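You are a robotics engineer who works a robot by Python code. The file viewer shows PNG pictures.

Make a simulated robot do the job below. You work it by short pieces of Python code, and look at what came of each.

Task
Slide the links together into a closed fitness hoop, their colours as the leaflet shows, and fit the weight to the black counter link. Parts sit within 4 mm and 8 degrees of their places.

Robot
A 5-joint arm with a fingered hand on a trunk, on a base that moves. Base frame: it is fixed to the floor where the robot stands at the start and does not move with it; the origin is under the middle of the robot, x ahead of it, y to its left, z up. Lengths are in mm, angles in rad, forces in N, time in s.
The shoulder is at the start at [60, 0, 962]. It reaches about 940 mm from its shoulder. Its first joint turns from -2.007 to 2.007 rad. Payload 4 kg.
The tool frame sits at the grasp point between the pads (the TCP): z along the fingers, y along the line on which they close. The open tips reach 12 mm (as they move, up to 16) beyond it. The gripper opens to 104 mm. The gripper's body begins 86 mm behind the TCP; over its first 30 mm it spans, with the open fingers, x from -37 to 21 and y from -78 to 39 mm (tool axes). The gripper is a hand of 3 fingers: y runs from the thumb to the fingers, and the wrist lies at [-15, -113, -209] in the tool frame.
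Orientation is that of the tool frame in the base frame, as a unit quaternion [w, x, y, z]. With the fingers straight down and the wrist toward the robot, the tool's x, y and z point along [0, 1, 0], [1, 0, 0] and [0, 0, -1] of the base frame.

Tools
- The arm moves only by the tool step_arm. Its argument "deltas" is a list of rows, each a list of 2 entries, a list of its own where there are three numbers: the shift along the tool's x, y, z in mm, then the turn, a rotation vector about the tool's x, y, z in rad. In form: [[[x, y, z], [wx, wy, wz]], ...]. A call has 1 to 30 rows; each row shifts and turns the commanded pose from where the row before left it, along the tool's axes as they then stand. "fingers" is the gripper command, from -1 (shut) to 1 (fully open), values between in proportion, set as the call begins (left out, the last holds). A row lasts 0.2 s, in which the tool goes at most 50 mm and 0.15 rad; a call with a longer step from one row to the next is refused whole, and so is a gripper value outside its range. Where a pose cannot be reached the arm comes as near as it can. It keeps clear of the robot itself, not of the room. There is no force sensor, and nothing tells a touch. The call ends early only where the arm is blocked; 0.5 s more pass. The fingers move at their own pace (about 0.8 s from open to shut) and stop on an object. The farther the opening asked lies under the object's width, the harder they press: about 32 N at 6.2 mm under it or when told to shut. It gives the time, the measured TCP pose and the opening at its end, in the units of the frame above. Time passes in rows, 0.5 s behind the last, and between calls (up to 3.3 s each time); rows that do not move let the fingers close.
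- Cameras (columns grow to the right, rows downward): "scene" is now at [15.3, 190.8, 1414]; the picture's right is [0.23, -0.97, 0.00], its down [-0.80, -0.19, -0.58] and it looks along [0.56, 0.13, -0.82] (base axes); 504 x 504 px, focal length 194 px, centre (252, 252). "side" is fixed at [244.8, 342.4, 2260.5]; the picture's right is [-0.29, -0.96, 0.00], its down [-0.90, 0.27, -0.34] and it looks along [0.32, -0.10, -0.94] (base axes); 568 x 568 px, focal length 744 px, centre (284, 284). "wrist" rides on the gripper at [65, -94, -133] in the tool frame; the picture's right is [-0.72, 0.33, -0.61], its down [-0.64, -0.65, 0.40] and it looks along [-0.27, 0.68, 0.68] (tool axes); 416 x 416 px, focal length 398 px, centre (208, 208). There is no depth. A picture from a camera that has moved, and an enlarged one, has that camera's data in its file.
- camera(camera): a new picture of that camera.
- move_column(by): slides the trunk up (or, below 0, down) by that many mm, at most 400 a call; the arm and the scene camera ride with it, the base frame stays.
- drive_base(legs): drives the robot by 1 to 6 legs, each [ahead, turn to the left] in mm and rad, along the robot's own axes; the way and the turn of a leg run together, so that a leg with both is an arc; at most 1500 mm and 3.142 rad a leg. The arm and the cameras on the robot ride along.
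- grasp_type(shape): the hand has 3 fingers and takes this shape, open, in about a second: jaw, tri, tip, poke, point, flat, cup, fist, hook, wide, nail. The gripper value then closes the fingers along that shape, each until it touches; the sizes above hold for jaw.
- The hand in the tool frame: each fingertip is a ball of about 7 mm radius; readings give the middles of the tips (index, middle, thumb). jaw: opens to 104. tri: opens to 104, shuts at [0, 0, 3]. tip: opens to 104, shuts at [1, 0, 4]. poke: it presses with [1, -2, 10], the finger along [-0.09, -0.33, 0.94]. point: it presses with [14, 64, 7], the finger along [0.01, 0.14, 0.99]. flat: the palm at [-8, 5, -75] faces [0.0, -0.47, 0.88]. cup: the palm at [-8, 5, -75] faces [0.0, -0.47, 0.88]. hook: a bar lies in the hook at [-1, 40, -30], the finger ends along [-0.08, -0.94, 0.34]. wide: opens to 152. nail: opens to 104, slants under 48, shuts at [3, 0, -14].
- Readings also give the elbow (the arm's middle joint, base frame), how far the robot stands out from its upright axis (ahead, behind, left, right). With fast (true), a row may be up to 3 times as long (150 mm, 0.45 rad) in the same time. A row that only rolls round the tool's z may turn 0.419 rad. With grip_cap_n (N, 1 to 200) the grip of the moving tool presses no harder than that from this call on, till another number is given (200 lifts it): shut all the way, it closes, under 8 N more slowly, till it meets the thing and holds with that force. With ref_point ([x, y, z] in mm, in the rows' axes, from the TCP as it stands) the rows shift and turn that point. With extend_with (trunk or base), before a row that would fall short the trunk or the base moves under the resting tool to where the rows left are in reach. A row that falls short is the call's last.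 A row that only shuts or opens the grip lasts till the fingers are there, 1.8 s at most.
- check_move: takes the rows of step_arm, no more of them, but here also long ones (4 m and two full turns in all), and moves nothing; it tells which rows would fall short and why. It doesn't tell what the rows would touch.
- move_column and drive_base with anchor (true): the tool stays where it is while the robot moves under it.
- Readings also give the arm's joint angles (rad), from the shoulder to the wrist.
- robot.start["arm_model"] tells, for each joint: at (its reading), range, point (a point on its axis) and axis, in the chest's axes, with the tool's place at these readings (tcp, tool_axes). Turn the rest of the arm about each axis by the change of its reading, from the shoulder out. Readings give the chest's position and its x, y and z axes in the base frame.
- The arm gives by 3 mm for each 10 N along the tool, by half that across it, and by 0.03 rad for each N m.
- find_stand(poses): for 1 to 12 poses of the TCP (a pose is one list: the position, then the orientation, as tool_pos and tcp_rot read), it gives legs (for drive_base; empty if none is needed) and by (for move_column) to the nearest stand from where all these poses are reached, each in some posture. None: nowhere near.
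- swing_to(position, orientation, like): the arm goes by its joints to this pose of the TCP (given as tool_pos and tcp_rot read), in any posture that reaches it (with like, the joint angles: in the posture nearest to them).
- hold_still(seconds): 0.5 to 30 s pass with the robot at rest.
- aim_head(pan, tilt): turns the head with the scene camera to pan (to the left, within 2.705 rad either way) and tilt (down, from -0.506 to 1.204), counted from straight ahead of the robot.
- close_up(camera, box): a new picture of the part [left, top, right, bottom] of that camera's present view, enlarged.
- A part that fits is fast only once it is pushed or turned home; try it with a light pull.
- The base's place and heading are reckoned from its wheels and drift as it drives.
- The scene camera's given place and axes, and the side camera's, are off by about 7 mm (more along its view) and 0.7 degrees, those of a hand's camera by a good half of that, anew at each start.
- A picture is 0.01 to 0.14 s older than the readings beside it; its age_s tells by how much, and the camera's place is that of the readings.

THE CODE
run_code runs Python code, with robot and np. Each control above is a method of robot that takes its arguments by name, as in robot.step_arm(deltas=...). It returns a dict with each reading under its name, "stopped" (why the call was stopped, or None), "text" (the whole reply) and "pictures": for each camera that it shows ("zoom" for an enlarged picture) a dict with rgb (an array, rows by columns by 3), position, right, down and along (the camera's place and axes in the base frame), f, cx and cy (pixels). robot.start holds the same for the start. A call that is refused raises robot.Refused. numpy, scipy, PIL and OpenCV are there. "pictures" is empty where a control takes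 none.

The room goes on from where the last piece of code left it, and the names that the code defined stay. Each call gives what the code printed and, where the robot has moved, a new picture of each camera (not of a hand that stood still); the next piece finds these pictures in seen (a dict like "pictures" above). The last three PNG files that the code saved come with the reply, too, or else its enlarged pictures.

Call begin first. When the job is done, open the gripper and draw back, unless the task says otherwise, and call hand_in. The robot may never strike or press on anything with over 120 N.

Request:
begin()

```text
The code runs in /workdir/runs/start0.
time_s: 0.0
tool_pos: [487.0, -268.9, 1019.5]
tcp_rot: [-0.001, 0.884, 0.468, 0.003]
grip_width: 103.5
shape: jaw
fingertips: [[6.3, 58.1, 3.3], [-11.0, 59.2, 4.0], [0.6, -59.0, 1.3]]
joint angles: [0.593, 0.012, 0.0, 1.868, 0.0, 0.616, 0.005]
elbow: [92.4, -24.8, 1300.0]
trunk travel left (down, up): [-475.0, 515.0]
robot x, y, heading: [-2.2, 2.2, -0.001]
stands out: [550.0, 286.0, 326.0, 328.0]
chest position: [-0.6, -0.8, 962.4]
chest axes: [[1.0, 0.0, 0.0], [0.0, 1.0, 0.0], [0.0, 0.0, 1.0]]
head pan, tilt: [0.234, 0.956]
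at 0 s; pictures: scene, wrist, side
```

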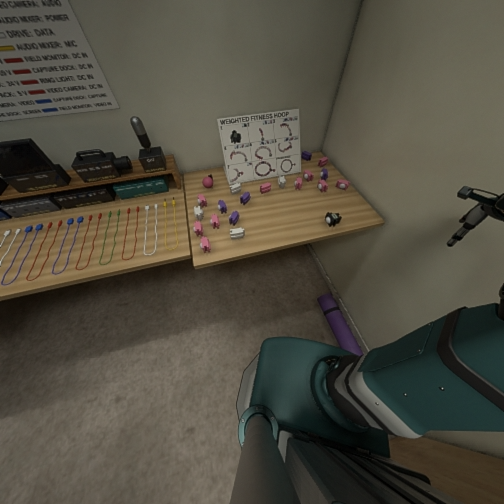

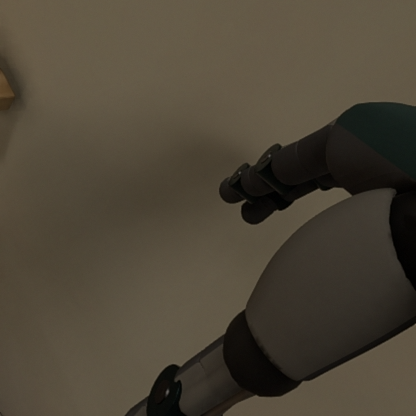

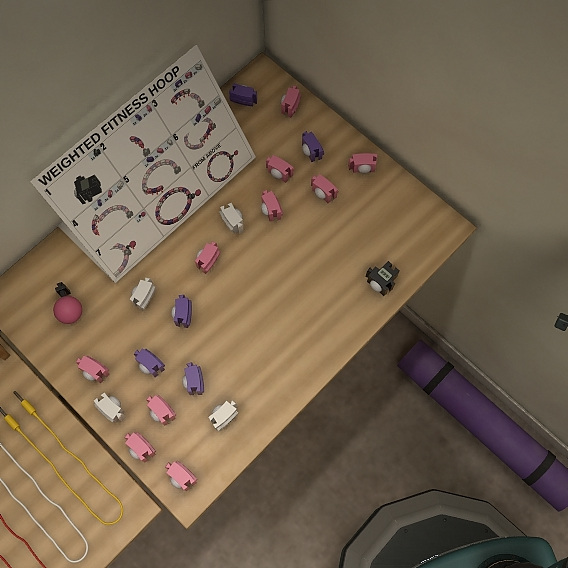

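```python
from PIL import Image
import json
print({k:v for k,v in robot.start.items() if k not in ('pictures',)})
def save(p,name,scale=1):
    im=Image.fromarray(p['rgb'])
    if scale!=1: im=im.resize((int(im.width*scale),int(im.height*scale)),Image.LANCZOS)
    im.save(name)
r=robot.close_up(camera='side',box=[25,40,265,285]); z=r['pictures']['zoom']; print(z['rgb'].shape, z['f']); save(z,'a.png',2)
r=robot.close_up(camera='scene',box=[212,100,308,196]); z=r['pictures']['zoom']; print(z['rgb'].shape, z['f']); save(z,'b.png',2)
```

```text
{'stopped': None, 'text': 'time_s: 0.0\ntool_pos: [487.0, -268.9, 1019.5]\ntcp_rot: [-0.001, 0.884, 0.468, 0.003]\ngrip_width: 103.5\nshape: jaw\nfingertips: [[6.3, 58.1, 3.3], [-11.0, 59.2, 4.0], [0.6, -59.0, 1.3]]\njoint angles: [0.593, 0.012, 0.0, 1.868, 0.0, 0.616, 0.005]\nelbow: [92.4, -24.8, 1300.0]\ntrunk travel left (down, up): [-475.0, 515.0]\nrobot x, y, heading: [-2.2, 2.2, -0.001]\nstands out: [550.0, 286.0, 326.0, 328.0]\nchest position: [-0.6, -0.8, 962.4]\nchest axes: [[1.0, 0.0, 0.0], [0.0, 1.0, 0.0], [0.0, 0.0, 1.0]]\nhead pan, tilt: [0.234, 0.956]', 'time_s': 0.0, 'tool_pos': [487.0, -268.9, 1019.5], 'tcp_rot': [-0.001, 0.884, 0.468, 0.003], 'grip_width': 103.5, 'shape': 'jaw', 'fingertips': [[6.3, 58.1, 3.3], [-11.0, 59.2, 4.0], [0.6, -59.0, 1.3]], 'joint angles': [0.593, 0.012, 0.0, 1.868, 0.0, 0.616, 0.005], 'elbow': [92.4, -24.8, 1300.0], 'trunk travel left (down, up)': [-475.0, 515.0], 'robot x, y, heading': [-2.2, 2.2, -0.001], 'stands out': [550.0, 286.0, 326.0, 328.0], 'chest position': [-0.6, -0.8, 962.4], 'chest axes': [[1.0, 0.0, 0.0], [0.0, 1.0, 0.0], [0.0, 0.0, 1.0]], 'head pan, tilt': [0.234, 0.956], 'arm_model': {'at': [0.59254, 0.01187, 0.0, 1.8682, 0.0, 0.61593, 0.00611], 'range': [[-1.95477, 1.95477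], [-0.31416, 2.70526], [0.0, 0.0], [0.03491, 2.56563], [0.0, 0.0], [-2.00713, 2.00713], [-3.00197, 3.00197]], 'point': [[60.0, 0.0, -99.9], [60.0, 0.0, 0.1], [61.0, -0.7, 101.9], [94.3, -23.1, 339.0], [193.4, -89.9, 340.0], [384.0, -218.2, 266.7], [418.9, -241.7, 210.8]], 'axis': [[0.0, 0.0, -1.0], [0.5585, 0.8295, 0.0], [0.0, 0.0, 0.0], [0.5585, 0.8295, 0.0], [0.0, 0.0, 0.0], [0.5585, 0.8295, 0.0], [0.4992, -0.3361, -0.7986]], 'slides': [False, False, False, False, False, False, False], 'tcp': [486.7, -268.9, 57.5], 'tool_axes': [[0.5625, 0.8268, 0.0037], [0.8268, -0.5625, 0.0], [0.0021, 0.0031, -1.0]]}}
(568, 568, 3) 1723.8
(504, 504, 3) 1019.7
at 0 s; pictures: a.png, b.png
```

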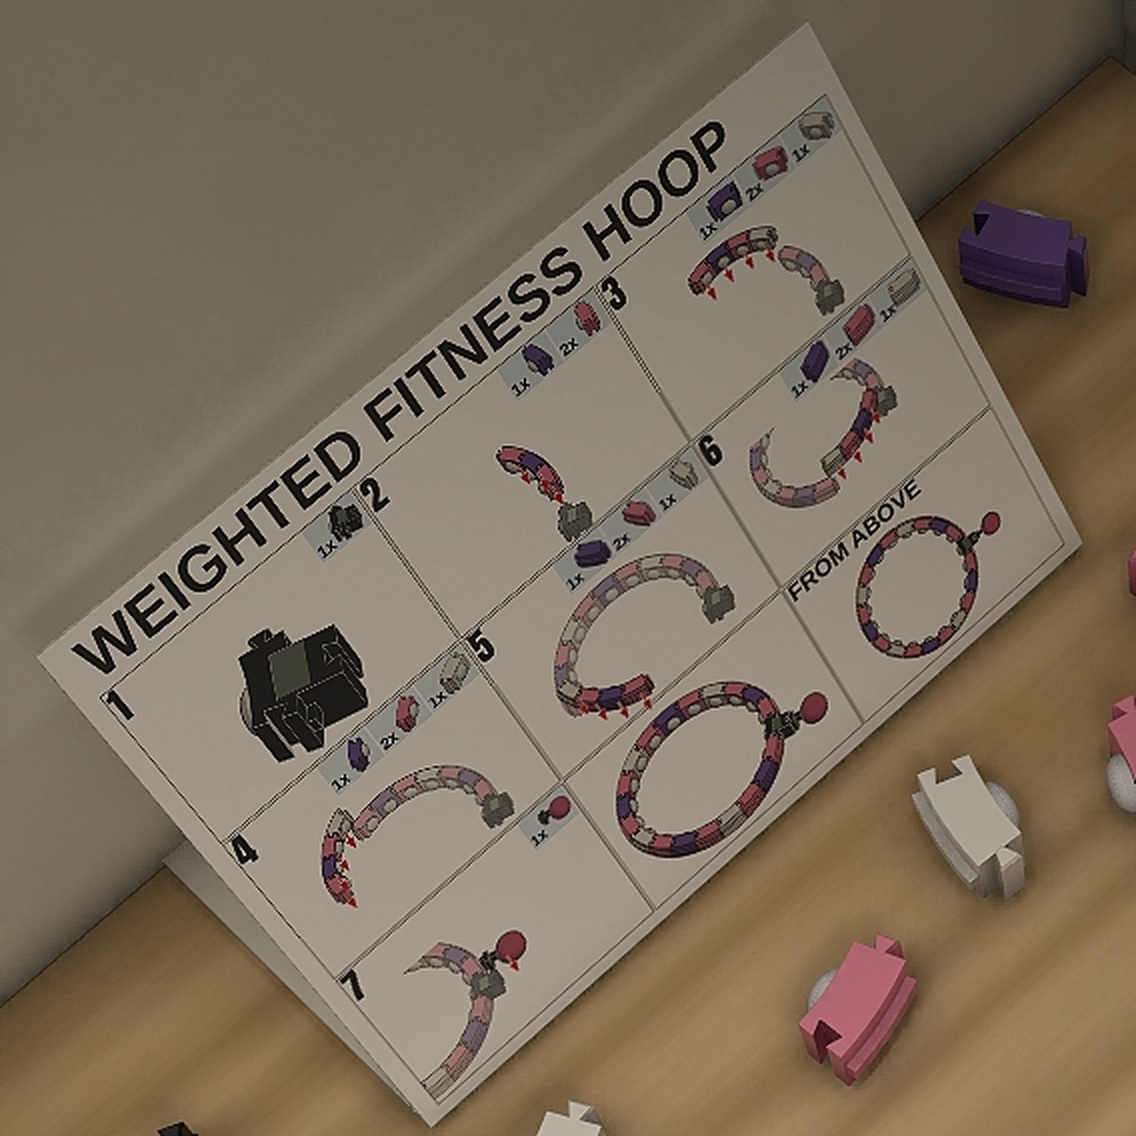

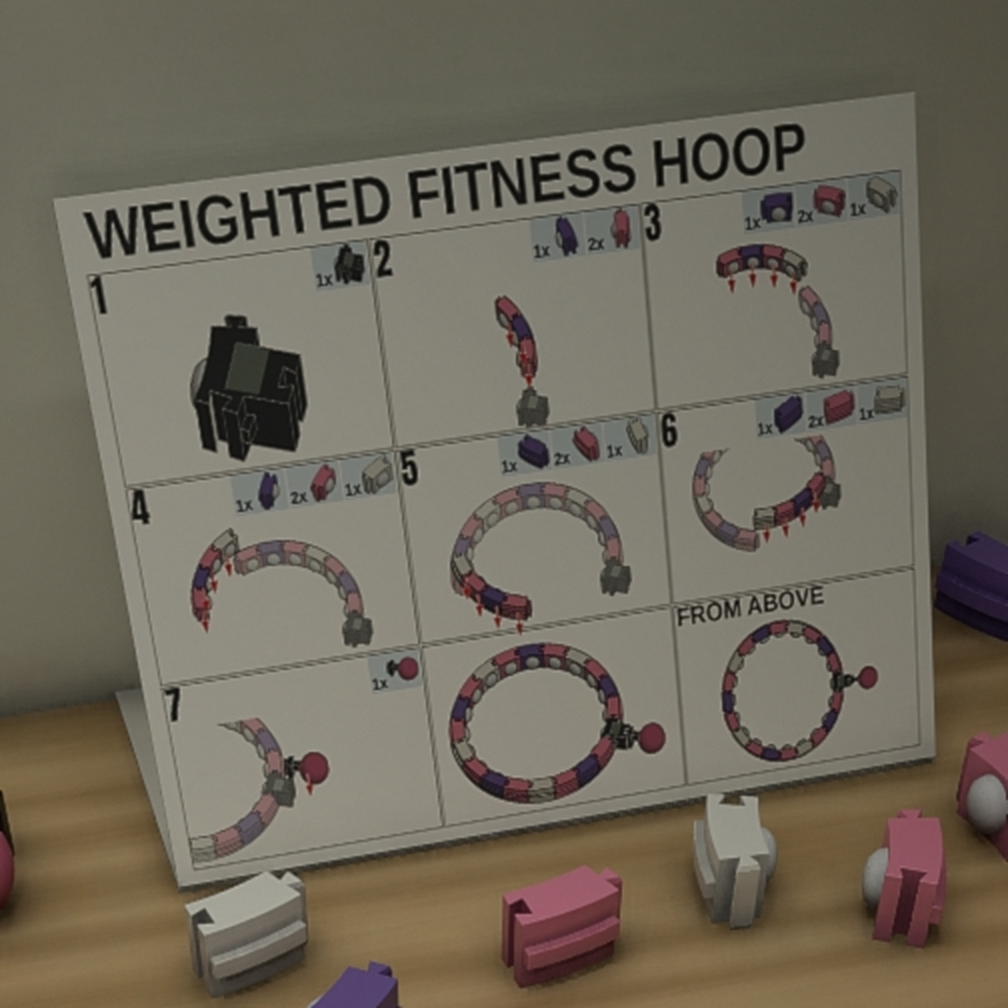

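```python
r=robot.close_up(camera='scene',box=[272,150,304,182]); z=r['pictures']['zoom']; print(z['rgb'].shape, z['f']); save(z,'a.png',2)
r=robot.close_up(camera='side',box=[335,230,430,325]); z=r['pictures']['zoom']; print(z['rgb'].shape, z['f']); save(z,'b.png',1.5)
r=robot.close_up(camera='side',box=[25,255,120,350]); z=r['pictures']['zoom']; print(z['rgb'].shape, z['f']); save(z,'c.png',1.5)
print({k:v for k,v in z.items() if k!='rgb'})
```

```text
(504, 504, 3) 3059.2
(568, 568, 3) 4445.6
(568, 568, 3) 4445.6
{'position': array([ 244.8,  342.4, 2260.5]), 'right': array([-0.2899, -0.9571,  0.    ]), 'down': array([-0.9014,  0.2731, -0.336 ]), 'along': array([ 0.3215, -0.0974, -0.9419]), 'f': 4445.6, 'cx': 1548.5, 'cy': 173.4, 'age_s': 0.048}
at 0 s; pictures: a.png, b.png, c.png
```

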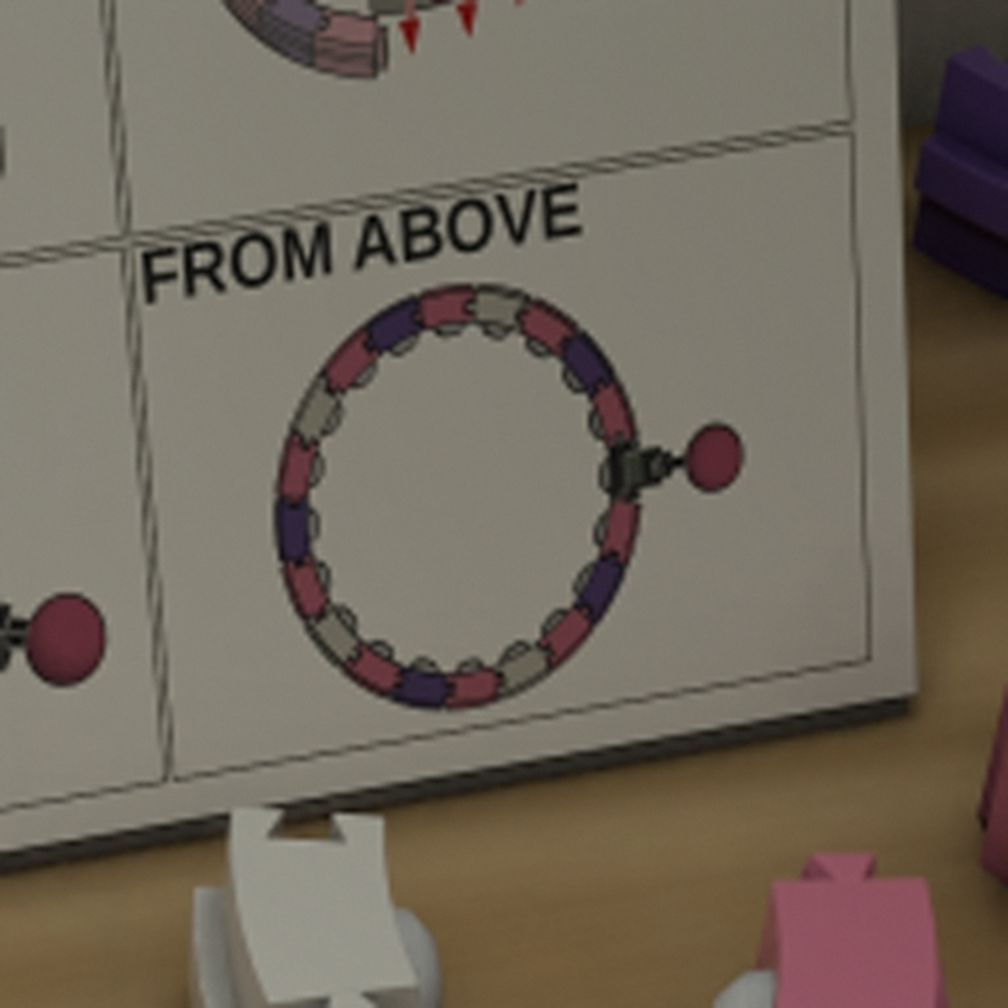

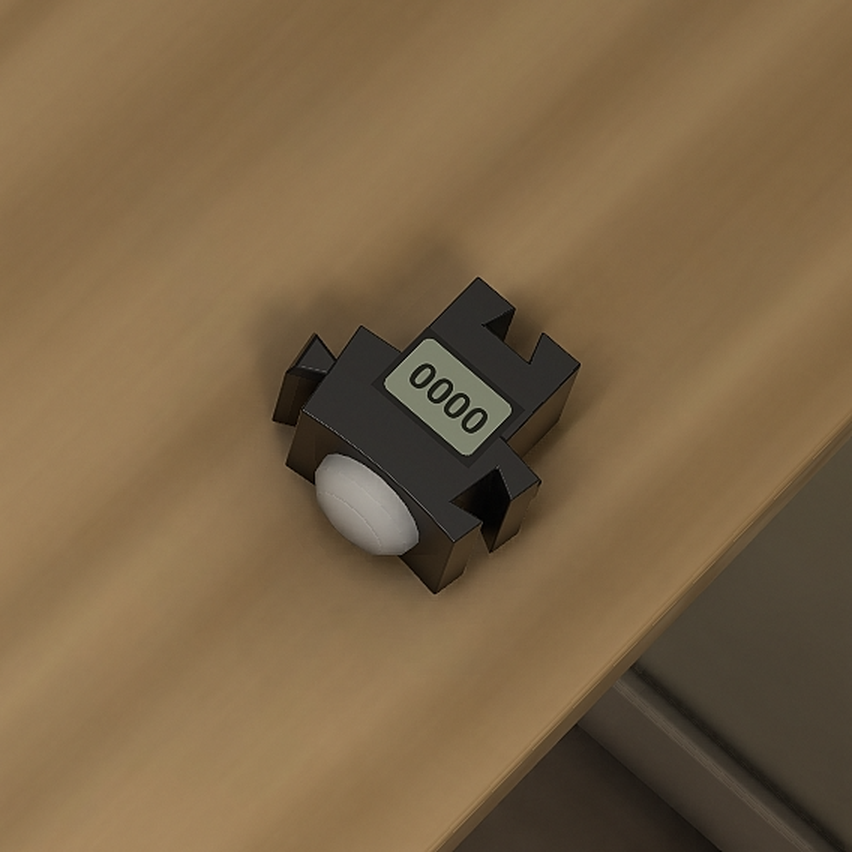

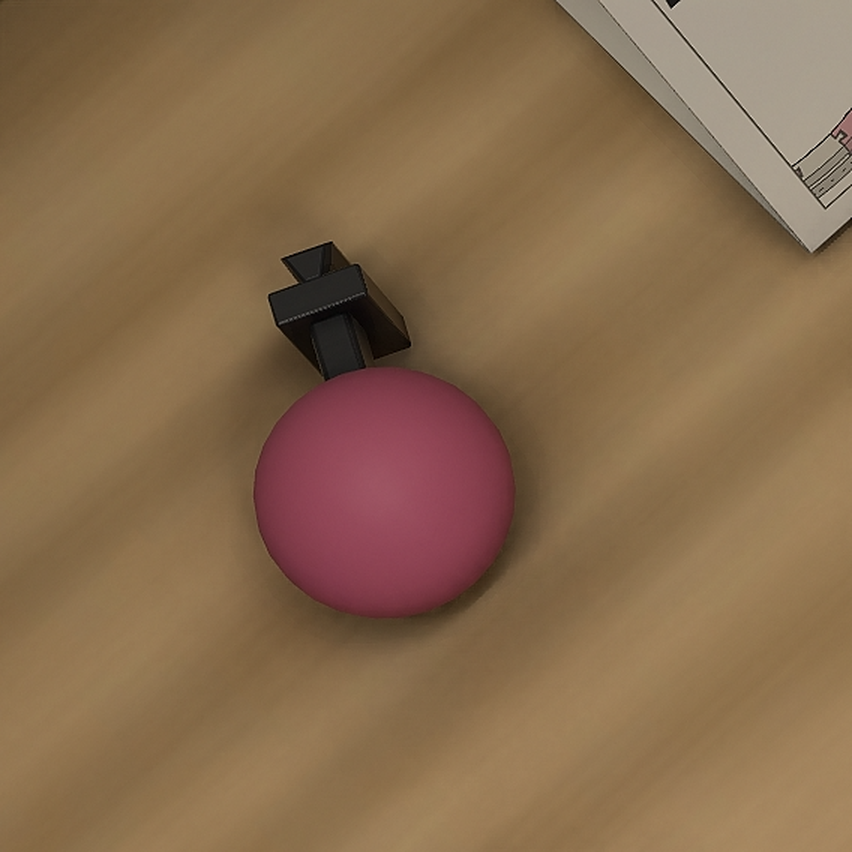

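```python
def zoom(cam,cx,cy,half):
    r=robot.close_up(camera=cam,box=[cx-half,cy-half,cx+half,cy+half]); return r['pictures']['zoom']
import time
t=time.time()
z1=zoom('side',175,395,47); save(z1,'a.png',2)
z2=zoom('side',300,175,47); save(z2,'b.png',2)
z3=zoom('side',160,455,47); save(z3,'c.png',2)
print(time.time()-t)
```

```text
4.115649938583374
at 0 s; pictures: a.png, b.png, c.png
```

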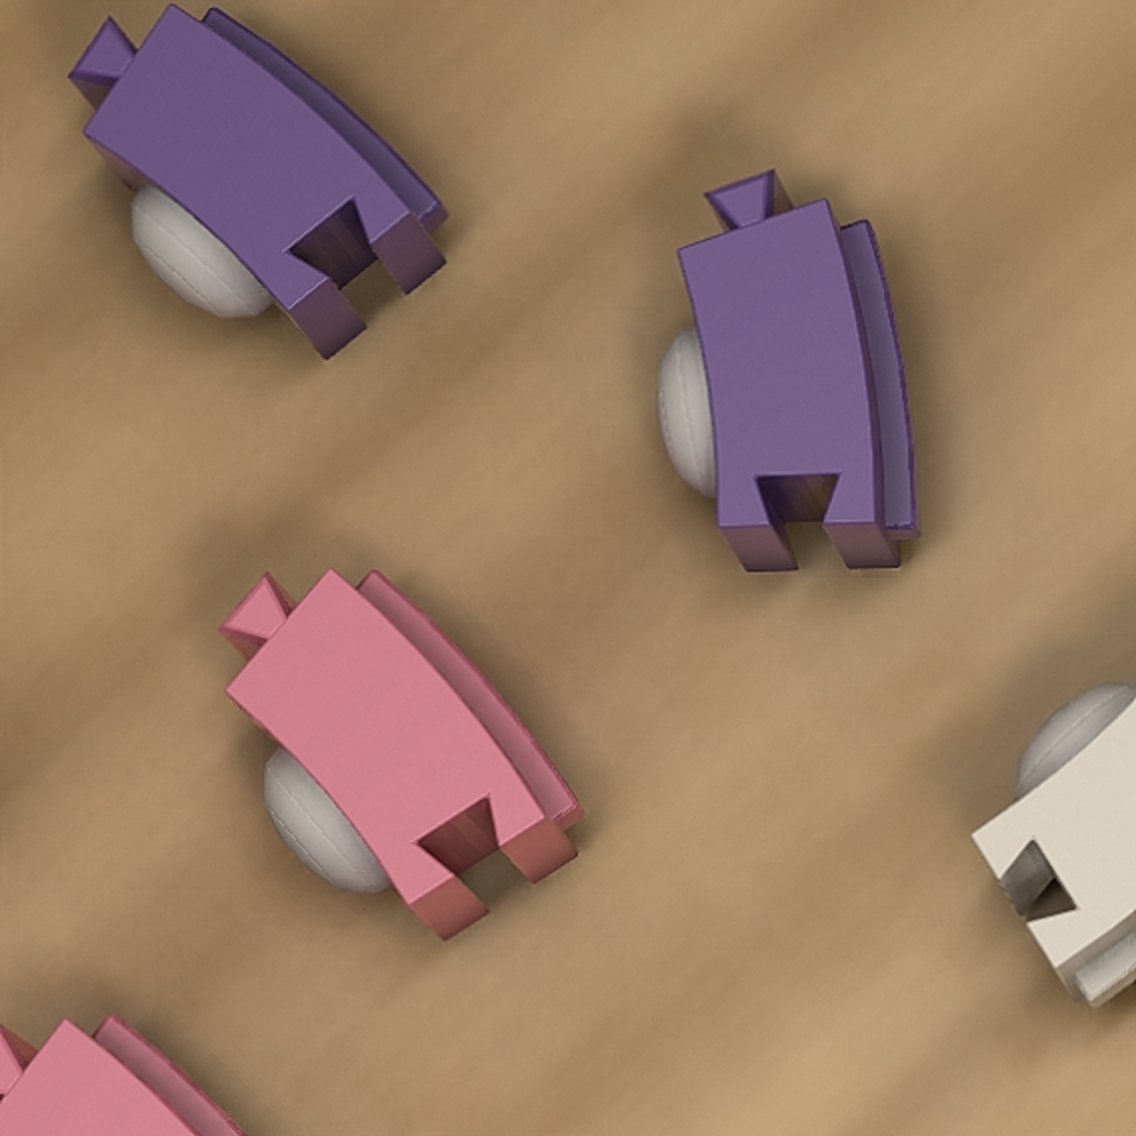

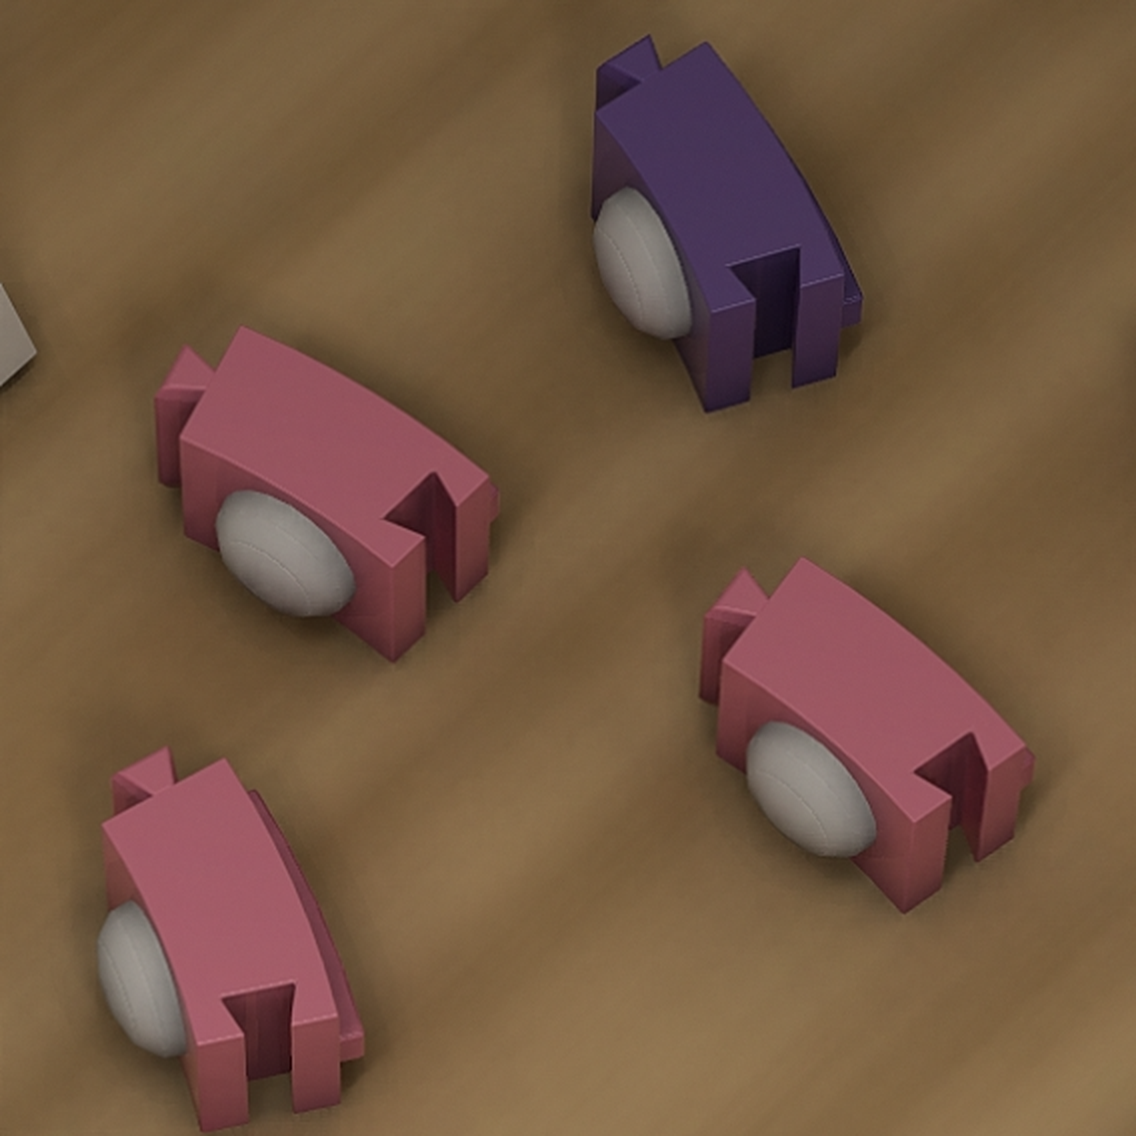

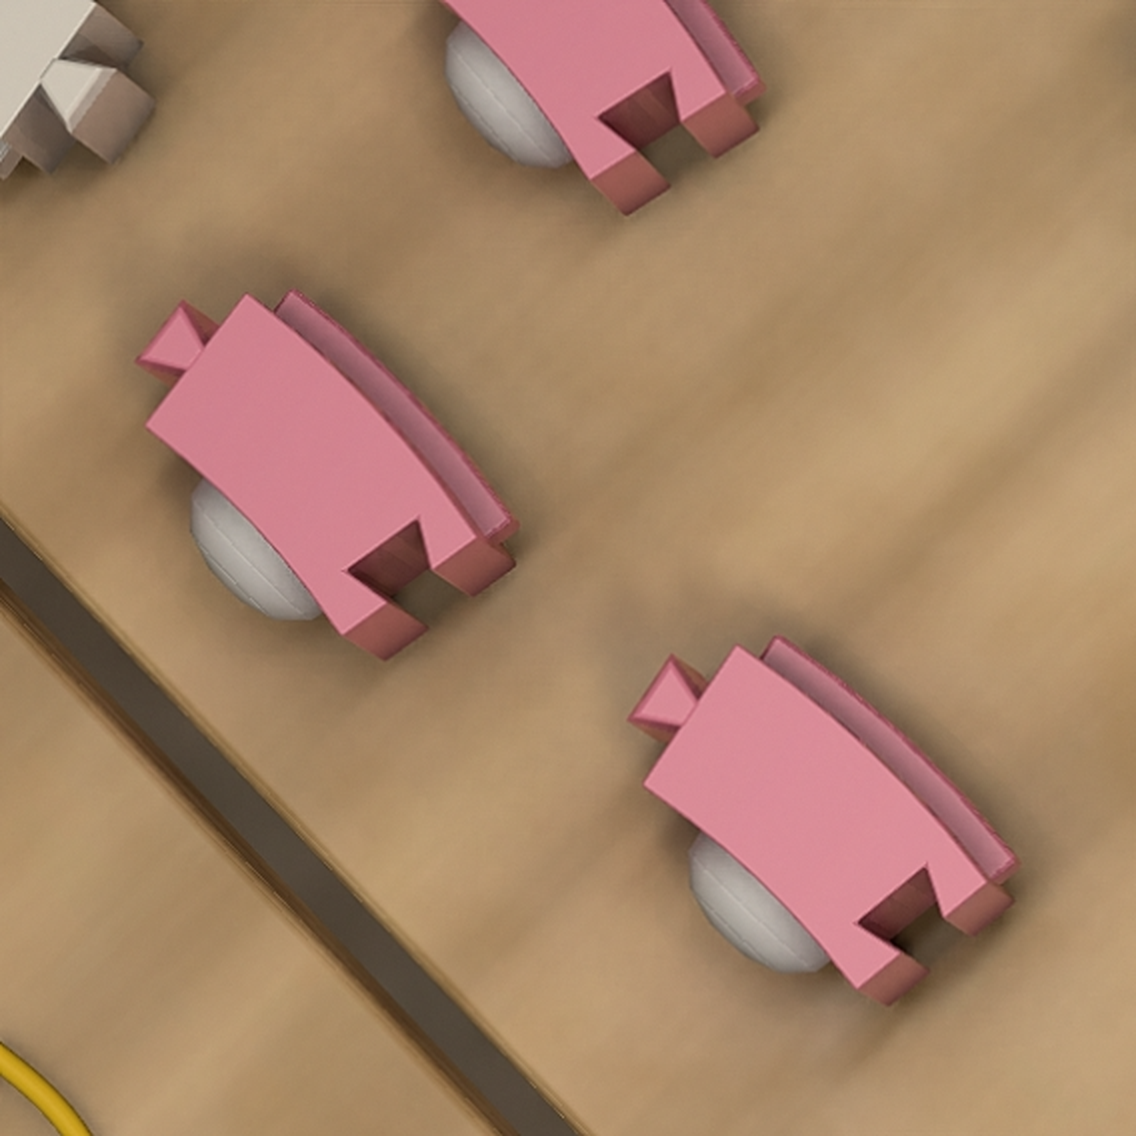

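```python
P0=robot.start['pictures']
def ray(p,u,v):
    d=np.array(p['along'])+np.array(p['right'])*(u-p['cx'])/p['f']+np.array(p['down'])*(v-p['cy'])/p['f']
    return np.array(p['position'],float), d/np.linalg.norm(d)
def tri(obs):
    A=np.zeros((3,3));b=np.zeros(3)
    rs=[ray(*o) for o in obs]
    for o,d in rs:
        M=np.eye(3)-np.outer(d,d);A+=M;b+=M@o
    x=np.linalg.solve(A,b)
    return x,[np.linalg.norm(np.cross(x-o,d)) for o,d in rs]
def onz(p,u,v,z):
    o,d=ray(p,u,v); return o+d*(z-o[2])/d[2]
def proj(p,X):
    X=np.atleast_2d(X)-np.array(p['position'])
    z=X@np.array(p['along'])
    return np.stack([p['cx']+p['f']*(X@np.array(p['right']))/z,p['cy']+p['f']*(X@np.array(p['down']))/z],-1)
np.set_printoptions(precision=2,suppress=True,linewidth=160)
for a,b in [((188,528),(194,266)),((478,228),(385,220)),((266,54),(319,152)),((383,274),(333,216)),((68,309),(207,182)),((197,45),(299,109)),((31,181),(217,119)),((116,281),(229,184)),((255,157),(301,172))]:
    print(tri([(P0['side'],*a),(P0['scene'],*b)]))
for k in P0: print(k,{kk:v for kk,v in P0[k].items() if kk!='rgb'})
```

```text
(array([337.48, 502.41, 770.12]), [np.float64(5.191299589768919), np.float64(5.191299589768989)])
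(array([ 748.43, -244.65,  790.88]), [np.float64(2.4721637174105475), np.float64(2.472163717410454)])
(array([1331.43,   58.87,  761.24]), [np.float64(0.43007924964520716), np.float64(0.4300792496452872)])
(array([702.18, -11.87, 807.27]), [np.float64(0.004814176259406114), np.float64(0.004814176259472678)])
(array([826.28, 631.82, 789.22]), [np.float64(4.131397525263978), np.float64(4.131397525263971)])
(array([1200.83,  230.72, 1025.66]), [np.float64(3.291651269651622), np.float64(3.2916512696516)])
(array([1001.21,  601.95, 1021.04]), [np.float64(4.51415701071534), np.float64(4.514157010715478)])
(array([867.12, 525.67, 766.31]), [np.float64(4.1816462536335495), np.float64(4.18164625363347)])
(array([1066.32,  157.58,  768.96]), [np.float64(4.841274229424397), np.float64(4.841274229424364)])
scene {'position': array([  15.3,  190.8, 1414. ]), 'right': array([ 0.23, -0.97,  0.  ]), 'down': array([-0.8 , -0.19, -0.58]), 'along': array([ 0.56,  0.13, -0.82]), 'f': 194.2, 'cx': 252.0, 'cy': 252.0, 'age_s': 0.038}
wrist {'position': array([ 444.3, -162.7, 1152.3]), 'right': array([-0.14, -0.78,  0.61]), 'down': array([-0.9 , -0.16, -0.41]), 'along': array([ 0.42, -0.6 , -0.68]), 'f': 398.5, 'cx': 208.0, 'cy': 208.0, 'age_s': 0.025}
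side {'position': array([ 244.8,  342.4, 2260.5]), 'right': array([-0.29, -0.96,  0.  ]), 'down': array([-0.9 ,  0.27, -0.34]), 'along': array([ 0.32, -0.1 , -0.94]), 'f': 743.5, 'cx': 284.0, 'cy': 284.0, 'age_s': 0.048}
at 0 s; pictures: none, as the robot has not moved
```

```python
def u2(p,s=2): return ((p[0]+0.5)/s-0.0,(p[1]+0.5)/s-0.0)
H=808
pts={'it':(678,250),'ot':(829,199),'os':(874,521),'is':(719,527),'mi':(770,525),'mo':(824,523),'bi':(755,476),'bo':(840,473),'ti':(705,194),'to':(775,170)}
W={k:onz(z1,*u2(v),H) for k,v in pts.items()}
for a,b in [('it','ot'),('is','os'),('it','is'),('ot','os'),('mi','mo'),('bi','bo'),('ti','to'),('is','mi'),('mi','bi')]:
    print(a,b,np.linalg.norm(W[a]-W[b]))
# height from vertical edges
def vh(z,top,bot):
    T=onz(z,*u2(top),H); 
    hs=np.arange(20,60,0.1); e=[np.linalg.norm(proj(z,T-[0,0,h])[0]-u2(bot)) for h in hs]
    return hs[np.argmin(e)],min(e)
print(vh(z1,(719,527),(747,572)),vh(z2,(390,561),(394,661)),vh(z2,(913,822),(905,913)),vh(z2,(710,311),(706,412)),vh(z2,(199,1044),(203,1131)))
print(W)
r=robot.close_up(camera='scene',box=[222,218,254,250]); z=r['pictures']['zoom']; save(z,'a.png',1.5)
r=robot.close_up(camera='scene',box=[150,200,400,450]); z=r['pictures']['zoom']; save(z,'b.png',2)
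r=robot.close_up(camera='scene',box=[190,165,240,215]); z=r['pictures']['zoom']; save(z,'c.png',2)
```

```text
it ot 26.024953667452454
is os 25.277086011339485
it is 46.94339966940996
ot os 54.552738303373836
mi mo 8.806251222355506
bi bo 13.887748370550565
ti to 12.101844209563577
is mi 8.31570325695242
mi bi 8.55618362623297
(np.float64(37.40000000000025), np.float64(0.37501079679338084)) (np.float64(38.700000000000266), np.float64(2.0478229773082357)) (np.float64(36.80000000000024), np.float64(1.5552368192283927)) (np.float64(37.40000000000025), np.float64(1.3762238336799826)) (np.float64(36.90000000000024), np.float64(0.030050991863447524))
{'it': array([626.7 , 434.64, 808.  ]), 'ot': array([627.81, 408.64, 808.  ]), 'os': array([573.65, 415.16, 808.  ]), 'is': array([580.03, 439.62, 808.  ]), 'mi': array([577.93, 431.57, 808.  ]), 'mo': array([575.7 , 423.05, 808.  ]), 'bi': array([586.48, 431.9 , 808.  ]), 'bo': array([582.93, 418.47, 808.  ]), 'ti': array([634.57, 428.04, 808.  ]), 'to': array([635.15, 415.95, 808.  ])}
at 0 s; pictures: a.png, b.png, c.png
```

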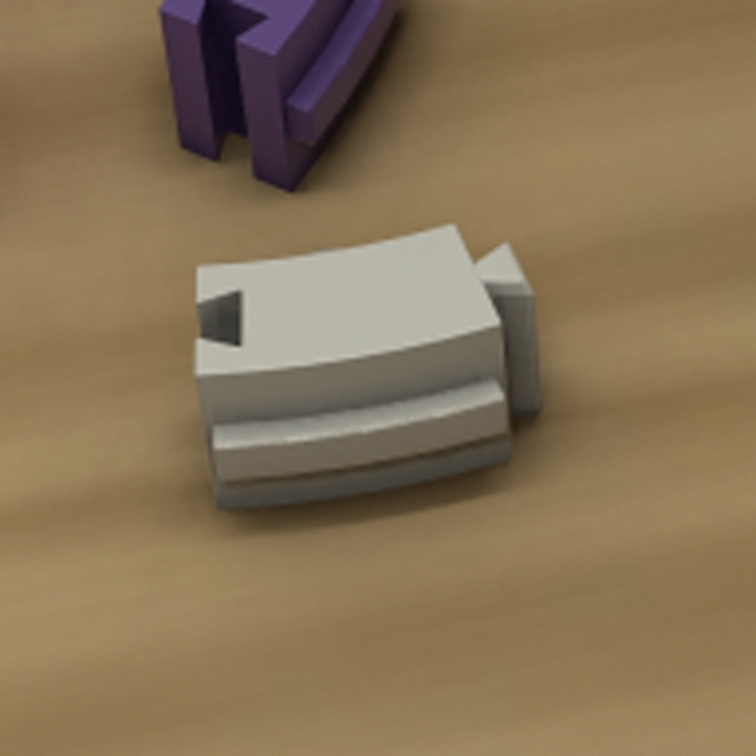

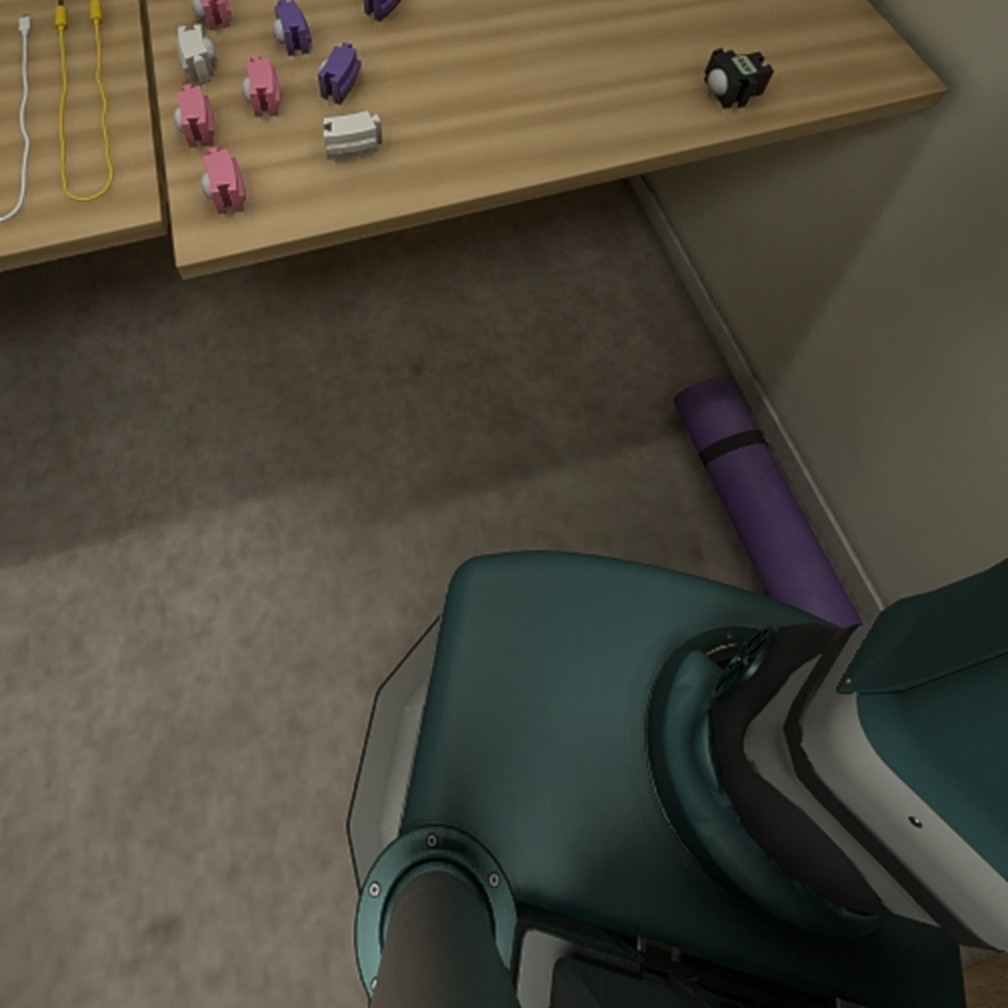

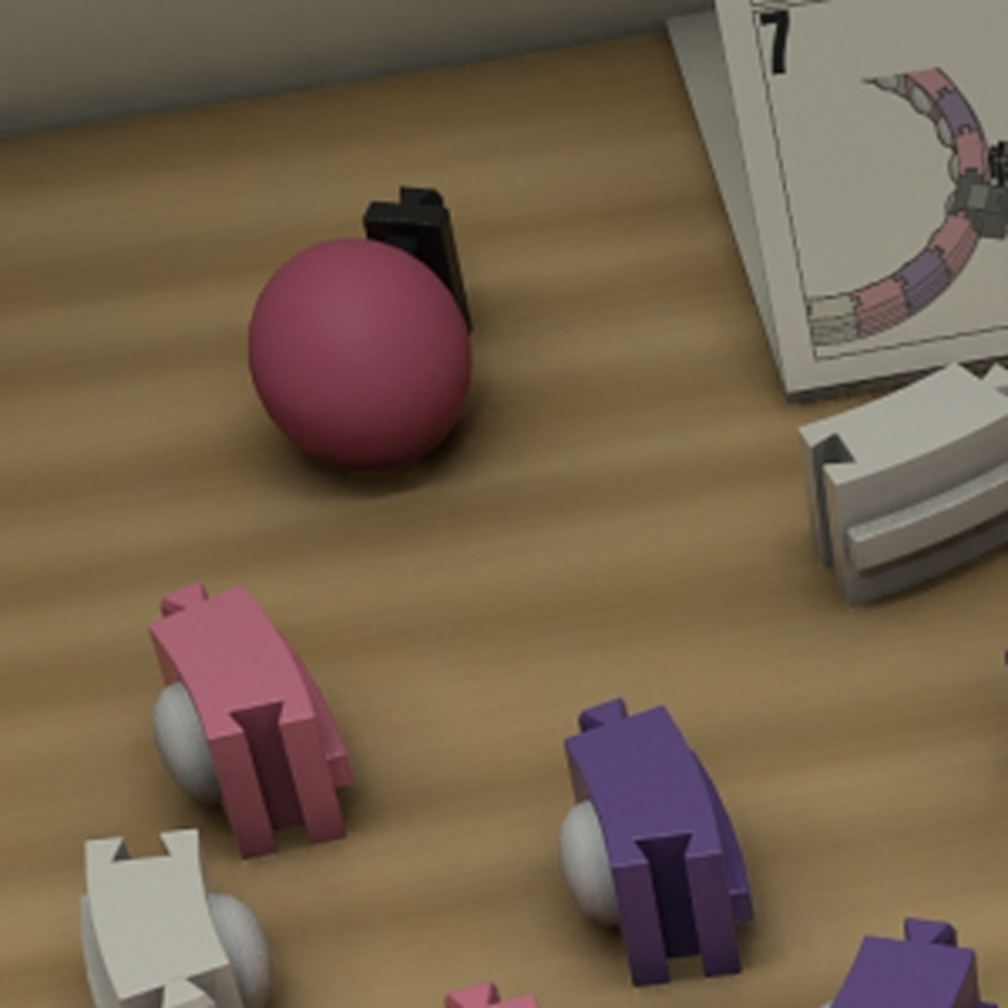

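```python
import cv2
from scipy.spatial.transform import Rotation as Rot
from scipy.optimize import least_squares
from scipy import ndimage as ndi
S0=robot.camera(camera='side')['pictures']['side']
print({k:v for k,v in S0.items() if k!='rgb'})
ZT=767
A=onz(S0,188.5,528.5,ZT);B=onz(S0,477.5,227.5,ZT);C=onz(S0,266,54,ZT)
print(A,B,C)
U=(B-A);U[2]=0;U/=np.linalg.norm(U);Wd=np.array([-U[1],U[0],0]);print(U,Wd,np.arctan2(Wd[1],Wd[0]))
def uw(X): X=np.asarray(X,float); return np.array([(X[:2]-A[:2])@U[:2],(X[:2]-A[:2])@Wd[:2]])
def fromuw(u,w,z=0): X=A+U*u+Wd*w; X[2]=z; return X
print('B',uw(B),'C',uw(C),'robot',uw([0,0]),'tcp',uw([487,-269]))
for p in [(398,368),(418,340),(555,505)]: print('mat',uw(onz(S0,*p,60)))
print('wallfoot',uw(onz(S0,440,345,0)))
print('chest',uw(onz(P0['scene'],265,339,860)),onz(P0['scene'],265,339,860),onz(P0['scene'],300,340,860))
tiles=[]
for bx in [(20,270),(20,40),(250,40),(250,270)]:
    tiles.append(robot.close_up(camera='side',box=[bx[0],bx[1],bx[0]+250,bx[1]+250])['pictures']['zoom'])
def topmap(tiles,z,u0=-20,u1=900,w0=-20,w1=680,s=1.5):
    uu,ww=np.meshgrid(np.arange(u0,u1,1/s),np.arange(w1,w0,-1/s))
    X=A[None,None]+uu[...,None]*U+ww[...,None]*Wd; X[...,2]=z
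    out=np.zeros(uu.shape+(3,),np.uint8)
    for t in tiles:
        q=proj(t,X.reshape(-1,3)).reshape(uu.shape+(2,)).astype(np.float32)-0.5
        m=(q[...,0]>0)&(q[...,1]>0)&(q[...,0]<t['rgb'].shape[1]-1)&(q[...,1]<t['rgb'].shape[0]-1)
        out[m]=cv2.remap(t['rgb'],q[...,0],q[...,1],cv2.INTER_LINEAR)[m]
    for u in range(0,u1,100):
        if u>=u0: cv2.line(out,(int((u-u0)*s),0),(int((u-u0)*s),out.shape[0]),(0,255,255),1); cv2.putText(out,str(u),(int((u-u0)*s)+2,12),0,0.45,(0,255,255))
    for w in range(0,w1,100):
        if w>=w0: cv2.line(out,(0,int((w1-w)*s)),(out.shape[1],int((w1-w)*s)),(0,255,255),1); cv2.putText(out,str(w),(2,int((w1-w)*s)-2),0,0.45,(0,255,255))
    return out
Image.fromarray(topmap([S0]+tiles,ZT+38)).save('a.png')
```

```text
{'position': array([ 244.8,  342.4, 2260.5]), 'right': array([-0.29, -0.96,  0.  ]), 'down': array([-0.9 ,  0.27, -0.34]), 'along': array([ 0.32, -0.1 , -0.94]), 'f': 743.5, 'cx': 284.0, 'cy': 284.0, 'age_s': 0.048}
[333.23 506.09 767.  ] [ 757.46 -256.14  767.  ] [1327.31   59.53  767.  ]
[ 0.49 -0.87  0.  ] [0.87 0.49 0.  ] 0.5078685732288025
B [872.33   0.  ] C [873.64 651.44] robot [ 280.16 -537.29] tcp [ 752.04 -242.58]
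mat [709.93 -46.01]
mat [818.46 -32.44]
mat [ 720.32 -628.05]
wallfoot [873.69 -89.21]
chest [ 183.4  -336.37] [128.5  182.26 860.  ] [147.52  91.72 860.  ]
at 0 s; pictures: a.png
```

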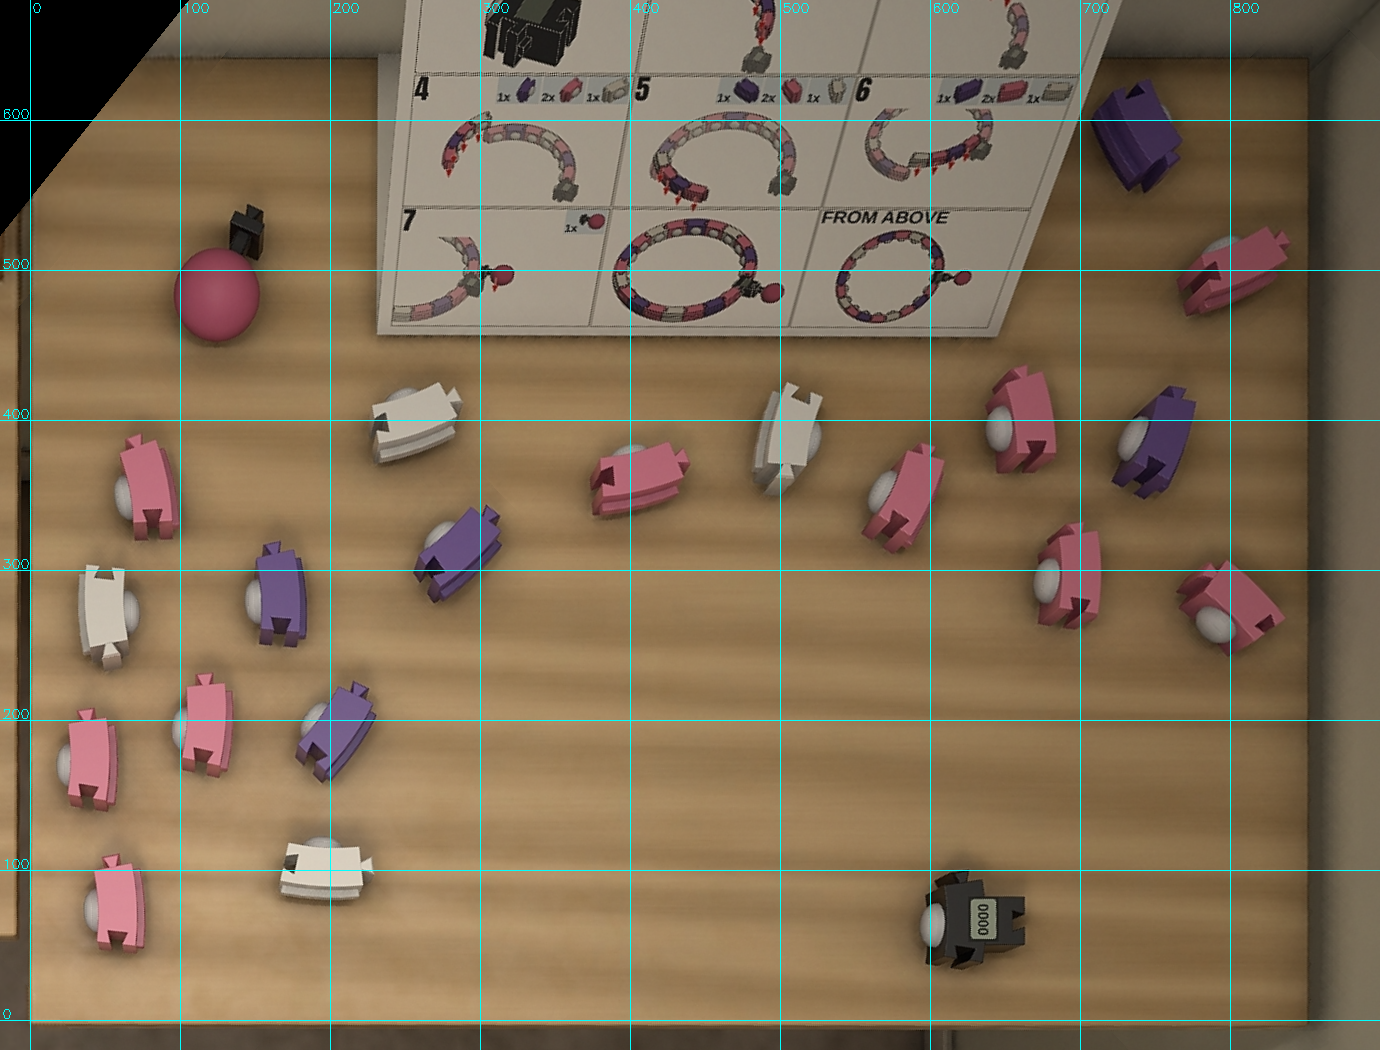

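```python
# precise side camera axes
for k in ('right','down','along'): S0[k]=z1[k]
A=onz(S0,188.5,528.5,ZT);B=onz(S0,477.5,227.5,ZT);C=onz(S0,266,54,ZT)
U=(B-A);U[2]=0;U/=np.linalg.norm(U);Wd=np.array([-U[1],U[0],0]);print(A,uw(B),uw(C),np.arctan2(Wd[1],Wd[0]))
AM=robot.start['arm_model']
def q2R(q): return Rot.from_quat([q[1],q[2],q[3],q[0]]).as_matrix()
def R2q(R): q=Rot.from_matrix(R).as_quat(); return [float(q[3]),float(q[0]),float(q[1]),float(q[2])]
def Rz(a): return Rot.from_rotvec([0,0,a]).as_matrix()
def Ry(a): return Rot.from_rotvec([0,a,0]).as_matrix()
def Rx(a): return Rot.from_rotvec([a,0,0]).as_matrix()
def wrap(a): return (a+np.pi)%(2*np.pi)-np.pi
_R0=Rot.from_matrix(np.array(AM['tool_axes']).T).as_matrix()
WT=_R0.T@(np.array(AM['point'][5])-AM['tcp']); AX=_R0.T@np.array(AM['axis'][6]); AX/=np.linalg.norm(AX)
print(WT,AX)
def fk(q):
    p=np.array(AM['tcp'],float);R=_R0.copy()
    for i in (6,5,3,1,0):
        a=np.array(AM['axis'][i]);a=a/np.linalg.norm(a)
        M=Rot.from_rotvec(a*(q[i]-AM['at'][i])).as_matrix();c=np.array(AM['point'][i])
        p=c+M@(p-c);R=M@R
    return p,R
RD=np.array([[0,1,0],[1,0,0],[0,0,-1.]]).T
ST=dict(robot.start)
def upd(r):
    for k,v in r.items():
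        if k not in('pictures',): ST[k]=v
    return r
def shoulder():
    return np.array(ST['chest position'])+np.array(ST['chest axes'][0])*60
def feas(p,Rrel,flip=False,S=None):
    """orientation Rz(psi)@Rrel that the arm reaches with the TCP at p"""
    S=shoulder() if S is None else S
    a=Rrel@AX; az=np.arctan2(a[1],a[0])+(np.pi if flip else 0)
    R1=Rz(-az)@Rrel
    lat=-(R1@WT)[1]
    d=np.asarray(p)[:2]-S[:2]
    th=np.arctan2(d[1],d[0])-np.arcsin(lat/np.linalg.norm(d))
    return Rz(th)@R1
def cur(): return np.array(ST['tool_pos'],float),q2R(ST['tcp_rot'])
def brief():
    print('t',ST['time_s'],'pos',ST['tool_pos'],'uw',uw(ST['tool_pos']),'grip',ST['grip_width'],'q',ST['joint angles'],'stop',ST['stopped'])
print(R2q(feas([487,-268.9,1019],RD)))
p=np.array([430,60,1020.]);R=feas(p,RD)
r=upd(robot.swing_to(position=p.tolist(),orientation=R2q(R)));print(r['text'])
```

```text
[333.23 506.09 767.  ] [872.33   0.  ] [873.64 651.44] 0.5078685732288025
[ -15.07 -113.43 -209.26] [-0.   0.6  0.8]
[0.0, 0.8821021776781028, 0.4710581154545039, 0.0]
Traceback (most recent call last):
  File "code7", line 45, in <module>
    r=upd(robot.swing_to(position=p.tolist(),orientation=R2q(R)));print(r['text'])
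          ~~~~~~~~~~~~~~^^^^^^^^^^^^^^^^^^^^^^^^^^^^^^^^^^^^^^^^
Refused: it found no way there; nothing moved
at 0 s; pictures: scene, wrist, side
```

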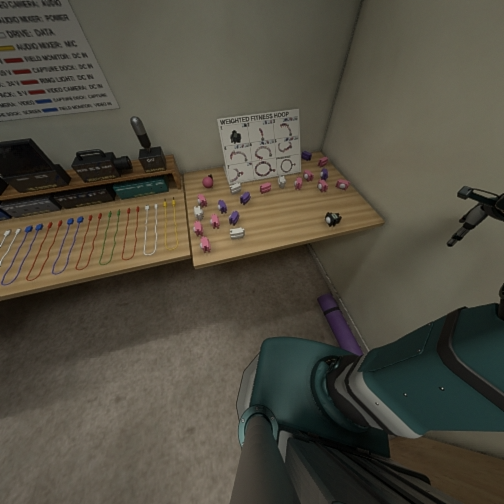

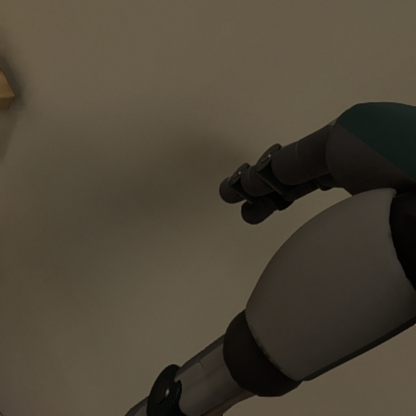

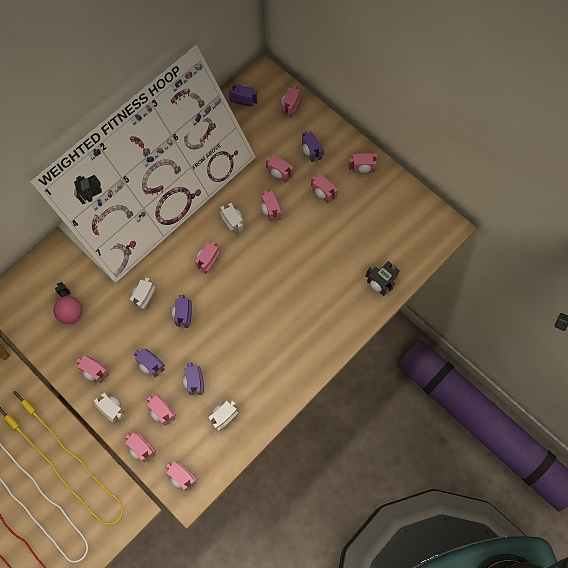

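```python
_P=np.array(AM['point'],float);_at=AM['at']
_h=np.array([np.cos(-_at[0]),np.sin(-_at[0]),0])
def _pl(v): return np.array([v@_h,v[2]])
_e=_pl(_P[3]-_P[1]);_f=_pl(_P[5]-_P[3]);_a=_pl(np.array(AM['axis'][6]))
L1=np.linalg.norm(_e);L2=np.linalg.norm(_f)
o1=np.arctan2(_e[0],_e[1])-_at[1]; o2=np.arctan2(_f[0],_f[1])-_at[1]-_at[3]; o3=np.arctan2(_a[0],_a[1])-_at[1]-_at[3]-_at[5]
print(L1,L2,o1,o2,o3)
def ik(p,R,chest=None,head=None):
    Cp=np.array(ST['chest position'],float) if chest is None else np.array(chest,float)
    hd=ST['robot x, y, heading'][2] if head is None else head
    p=Rz(-hd)@(np.asarray(p)-Cp);R=Rz(-hd)@R
    w=p+R@WT-_P[1];th=np.arctan2(w[1],w[0]);h=np.array([np.cos(th),np.sin(th),0]);n=np.array([-h[1],h[0],0])
    r=w@h;z=w[2];D=np.hypot(r,z)
    c=(D*D-L1*L1-L2*L2)/(2*L1*L2)
    if abs(c)>1: return None
    b=np.arccos(c);a1=np.arctan2(r,z)-np.arctan2(L2*np.sin(b),L1+L2*np.cos(b))
    q1=a1-o1;q3=a1+b-o2-q1
    a=R@AX;q5=wrap(np.arctan2(a@h,a[2])-o3-q1-q3)
    q=[-th,q1,0,q3,0,q5,0.]
    _,R0=fk(q);q[6]=Rot.from_matrix(R0.T@R).as_rotvec()@AX
    return np.array(q)
LIM=np.array(AM['range'])
def margin(q):
    if q is None: return -9
    return min(min(q[i]-LIM[i,0],LIM[i,1]-q[i]) for i in (0,1,3,5,6))
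np.set_printoptions(precision=3,suppress=True,linewidth=170)
print(ik(*cur()),ST['joint angles'])
print(ik(p,R))
p=np.array([520,100,1000.]);R=feas(p,RD);print(ik(p,R))
r=upd(robot.swing_to(position=p.tolist(),orientation=R2q(R)));print(r['text'])
```

```text
341.41369327786214 356.6754650075123 0.10955203122763955 -0.10515390556714643 -0.0001889470739900867
[0.59  0.012 0.    1.869 0.    0.613 0.008] [0.593, 0.012, 0.0, 1.868, 0.0, 0.616, 0.005]
[-0.124 -0.374  0.     2.227  0.     0.643  0.   ]
[-0.185 -0.069  0.     2.013  0.     0.552  0.   ]
time_s: 2.1
tool_pos: [520.8, 100.1, 1000.5]
tcp_rot: [-0.001, 0.641, 0.768, -0.001]
grip_width: 103.5
shape: jaw
fingertips: [[6.3, 58.1, 3.3], [-11.0, 59.2, 4.0], [0.6, -59.0, 1.3]]
joint angles: [-0.18, -0.07, 0.0, 2.011, 0.0, 0.557, 0.0]
elbow: [72.3, 2.0, 1301.4]
trunk travel left (down, up): [-475.0, 515.0]
robot x, y, heading: [-2.2, 2.2, -0.001]
stands out: [599.0, 286.0, 326.0, 326.0]
chest position: [-0.6, -0.7, 962.4]
chest axes: [[1.0, 0.0, 0.0], [0.0, 1.0, -0.0001], [0.0, 0.0001, 1.0]]
head pan, tilt: [0.234, 0.956]
at 2 s; pictures: scene, wrist, side
```

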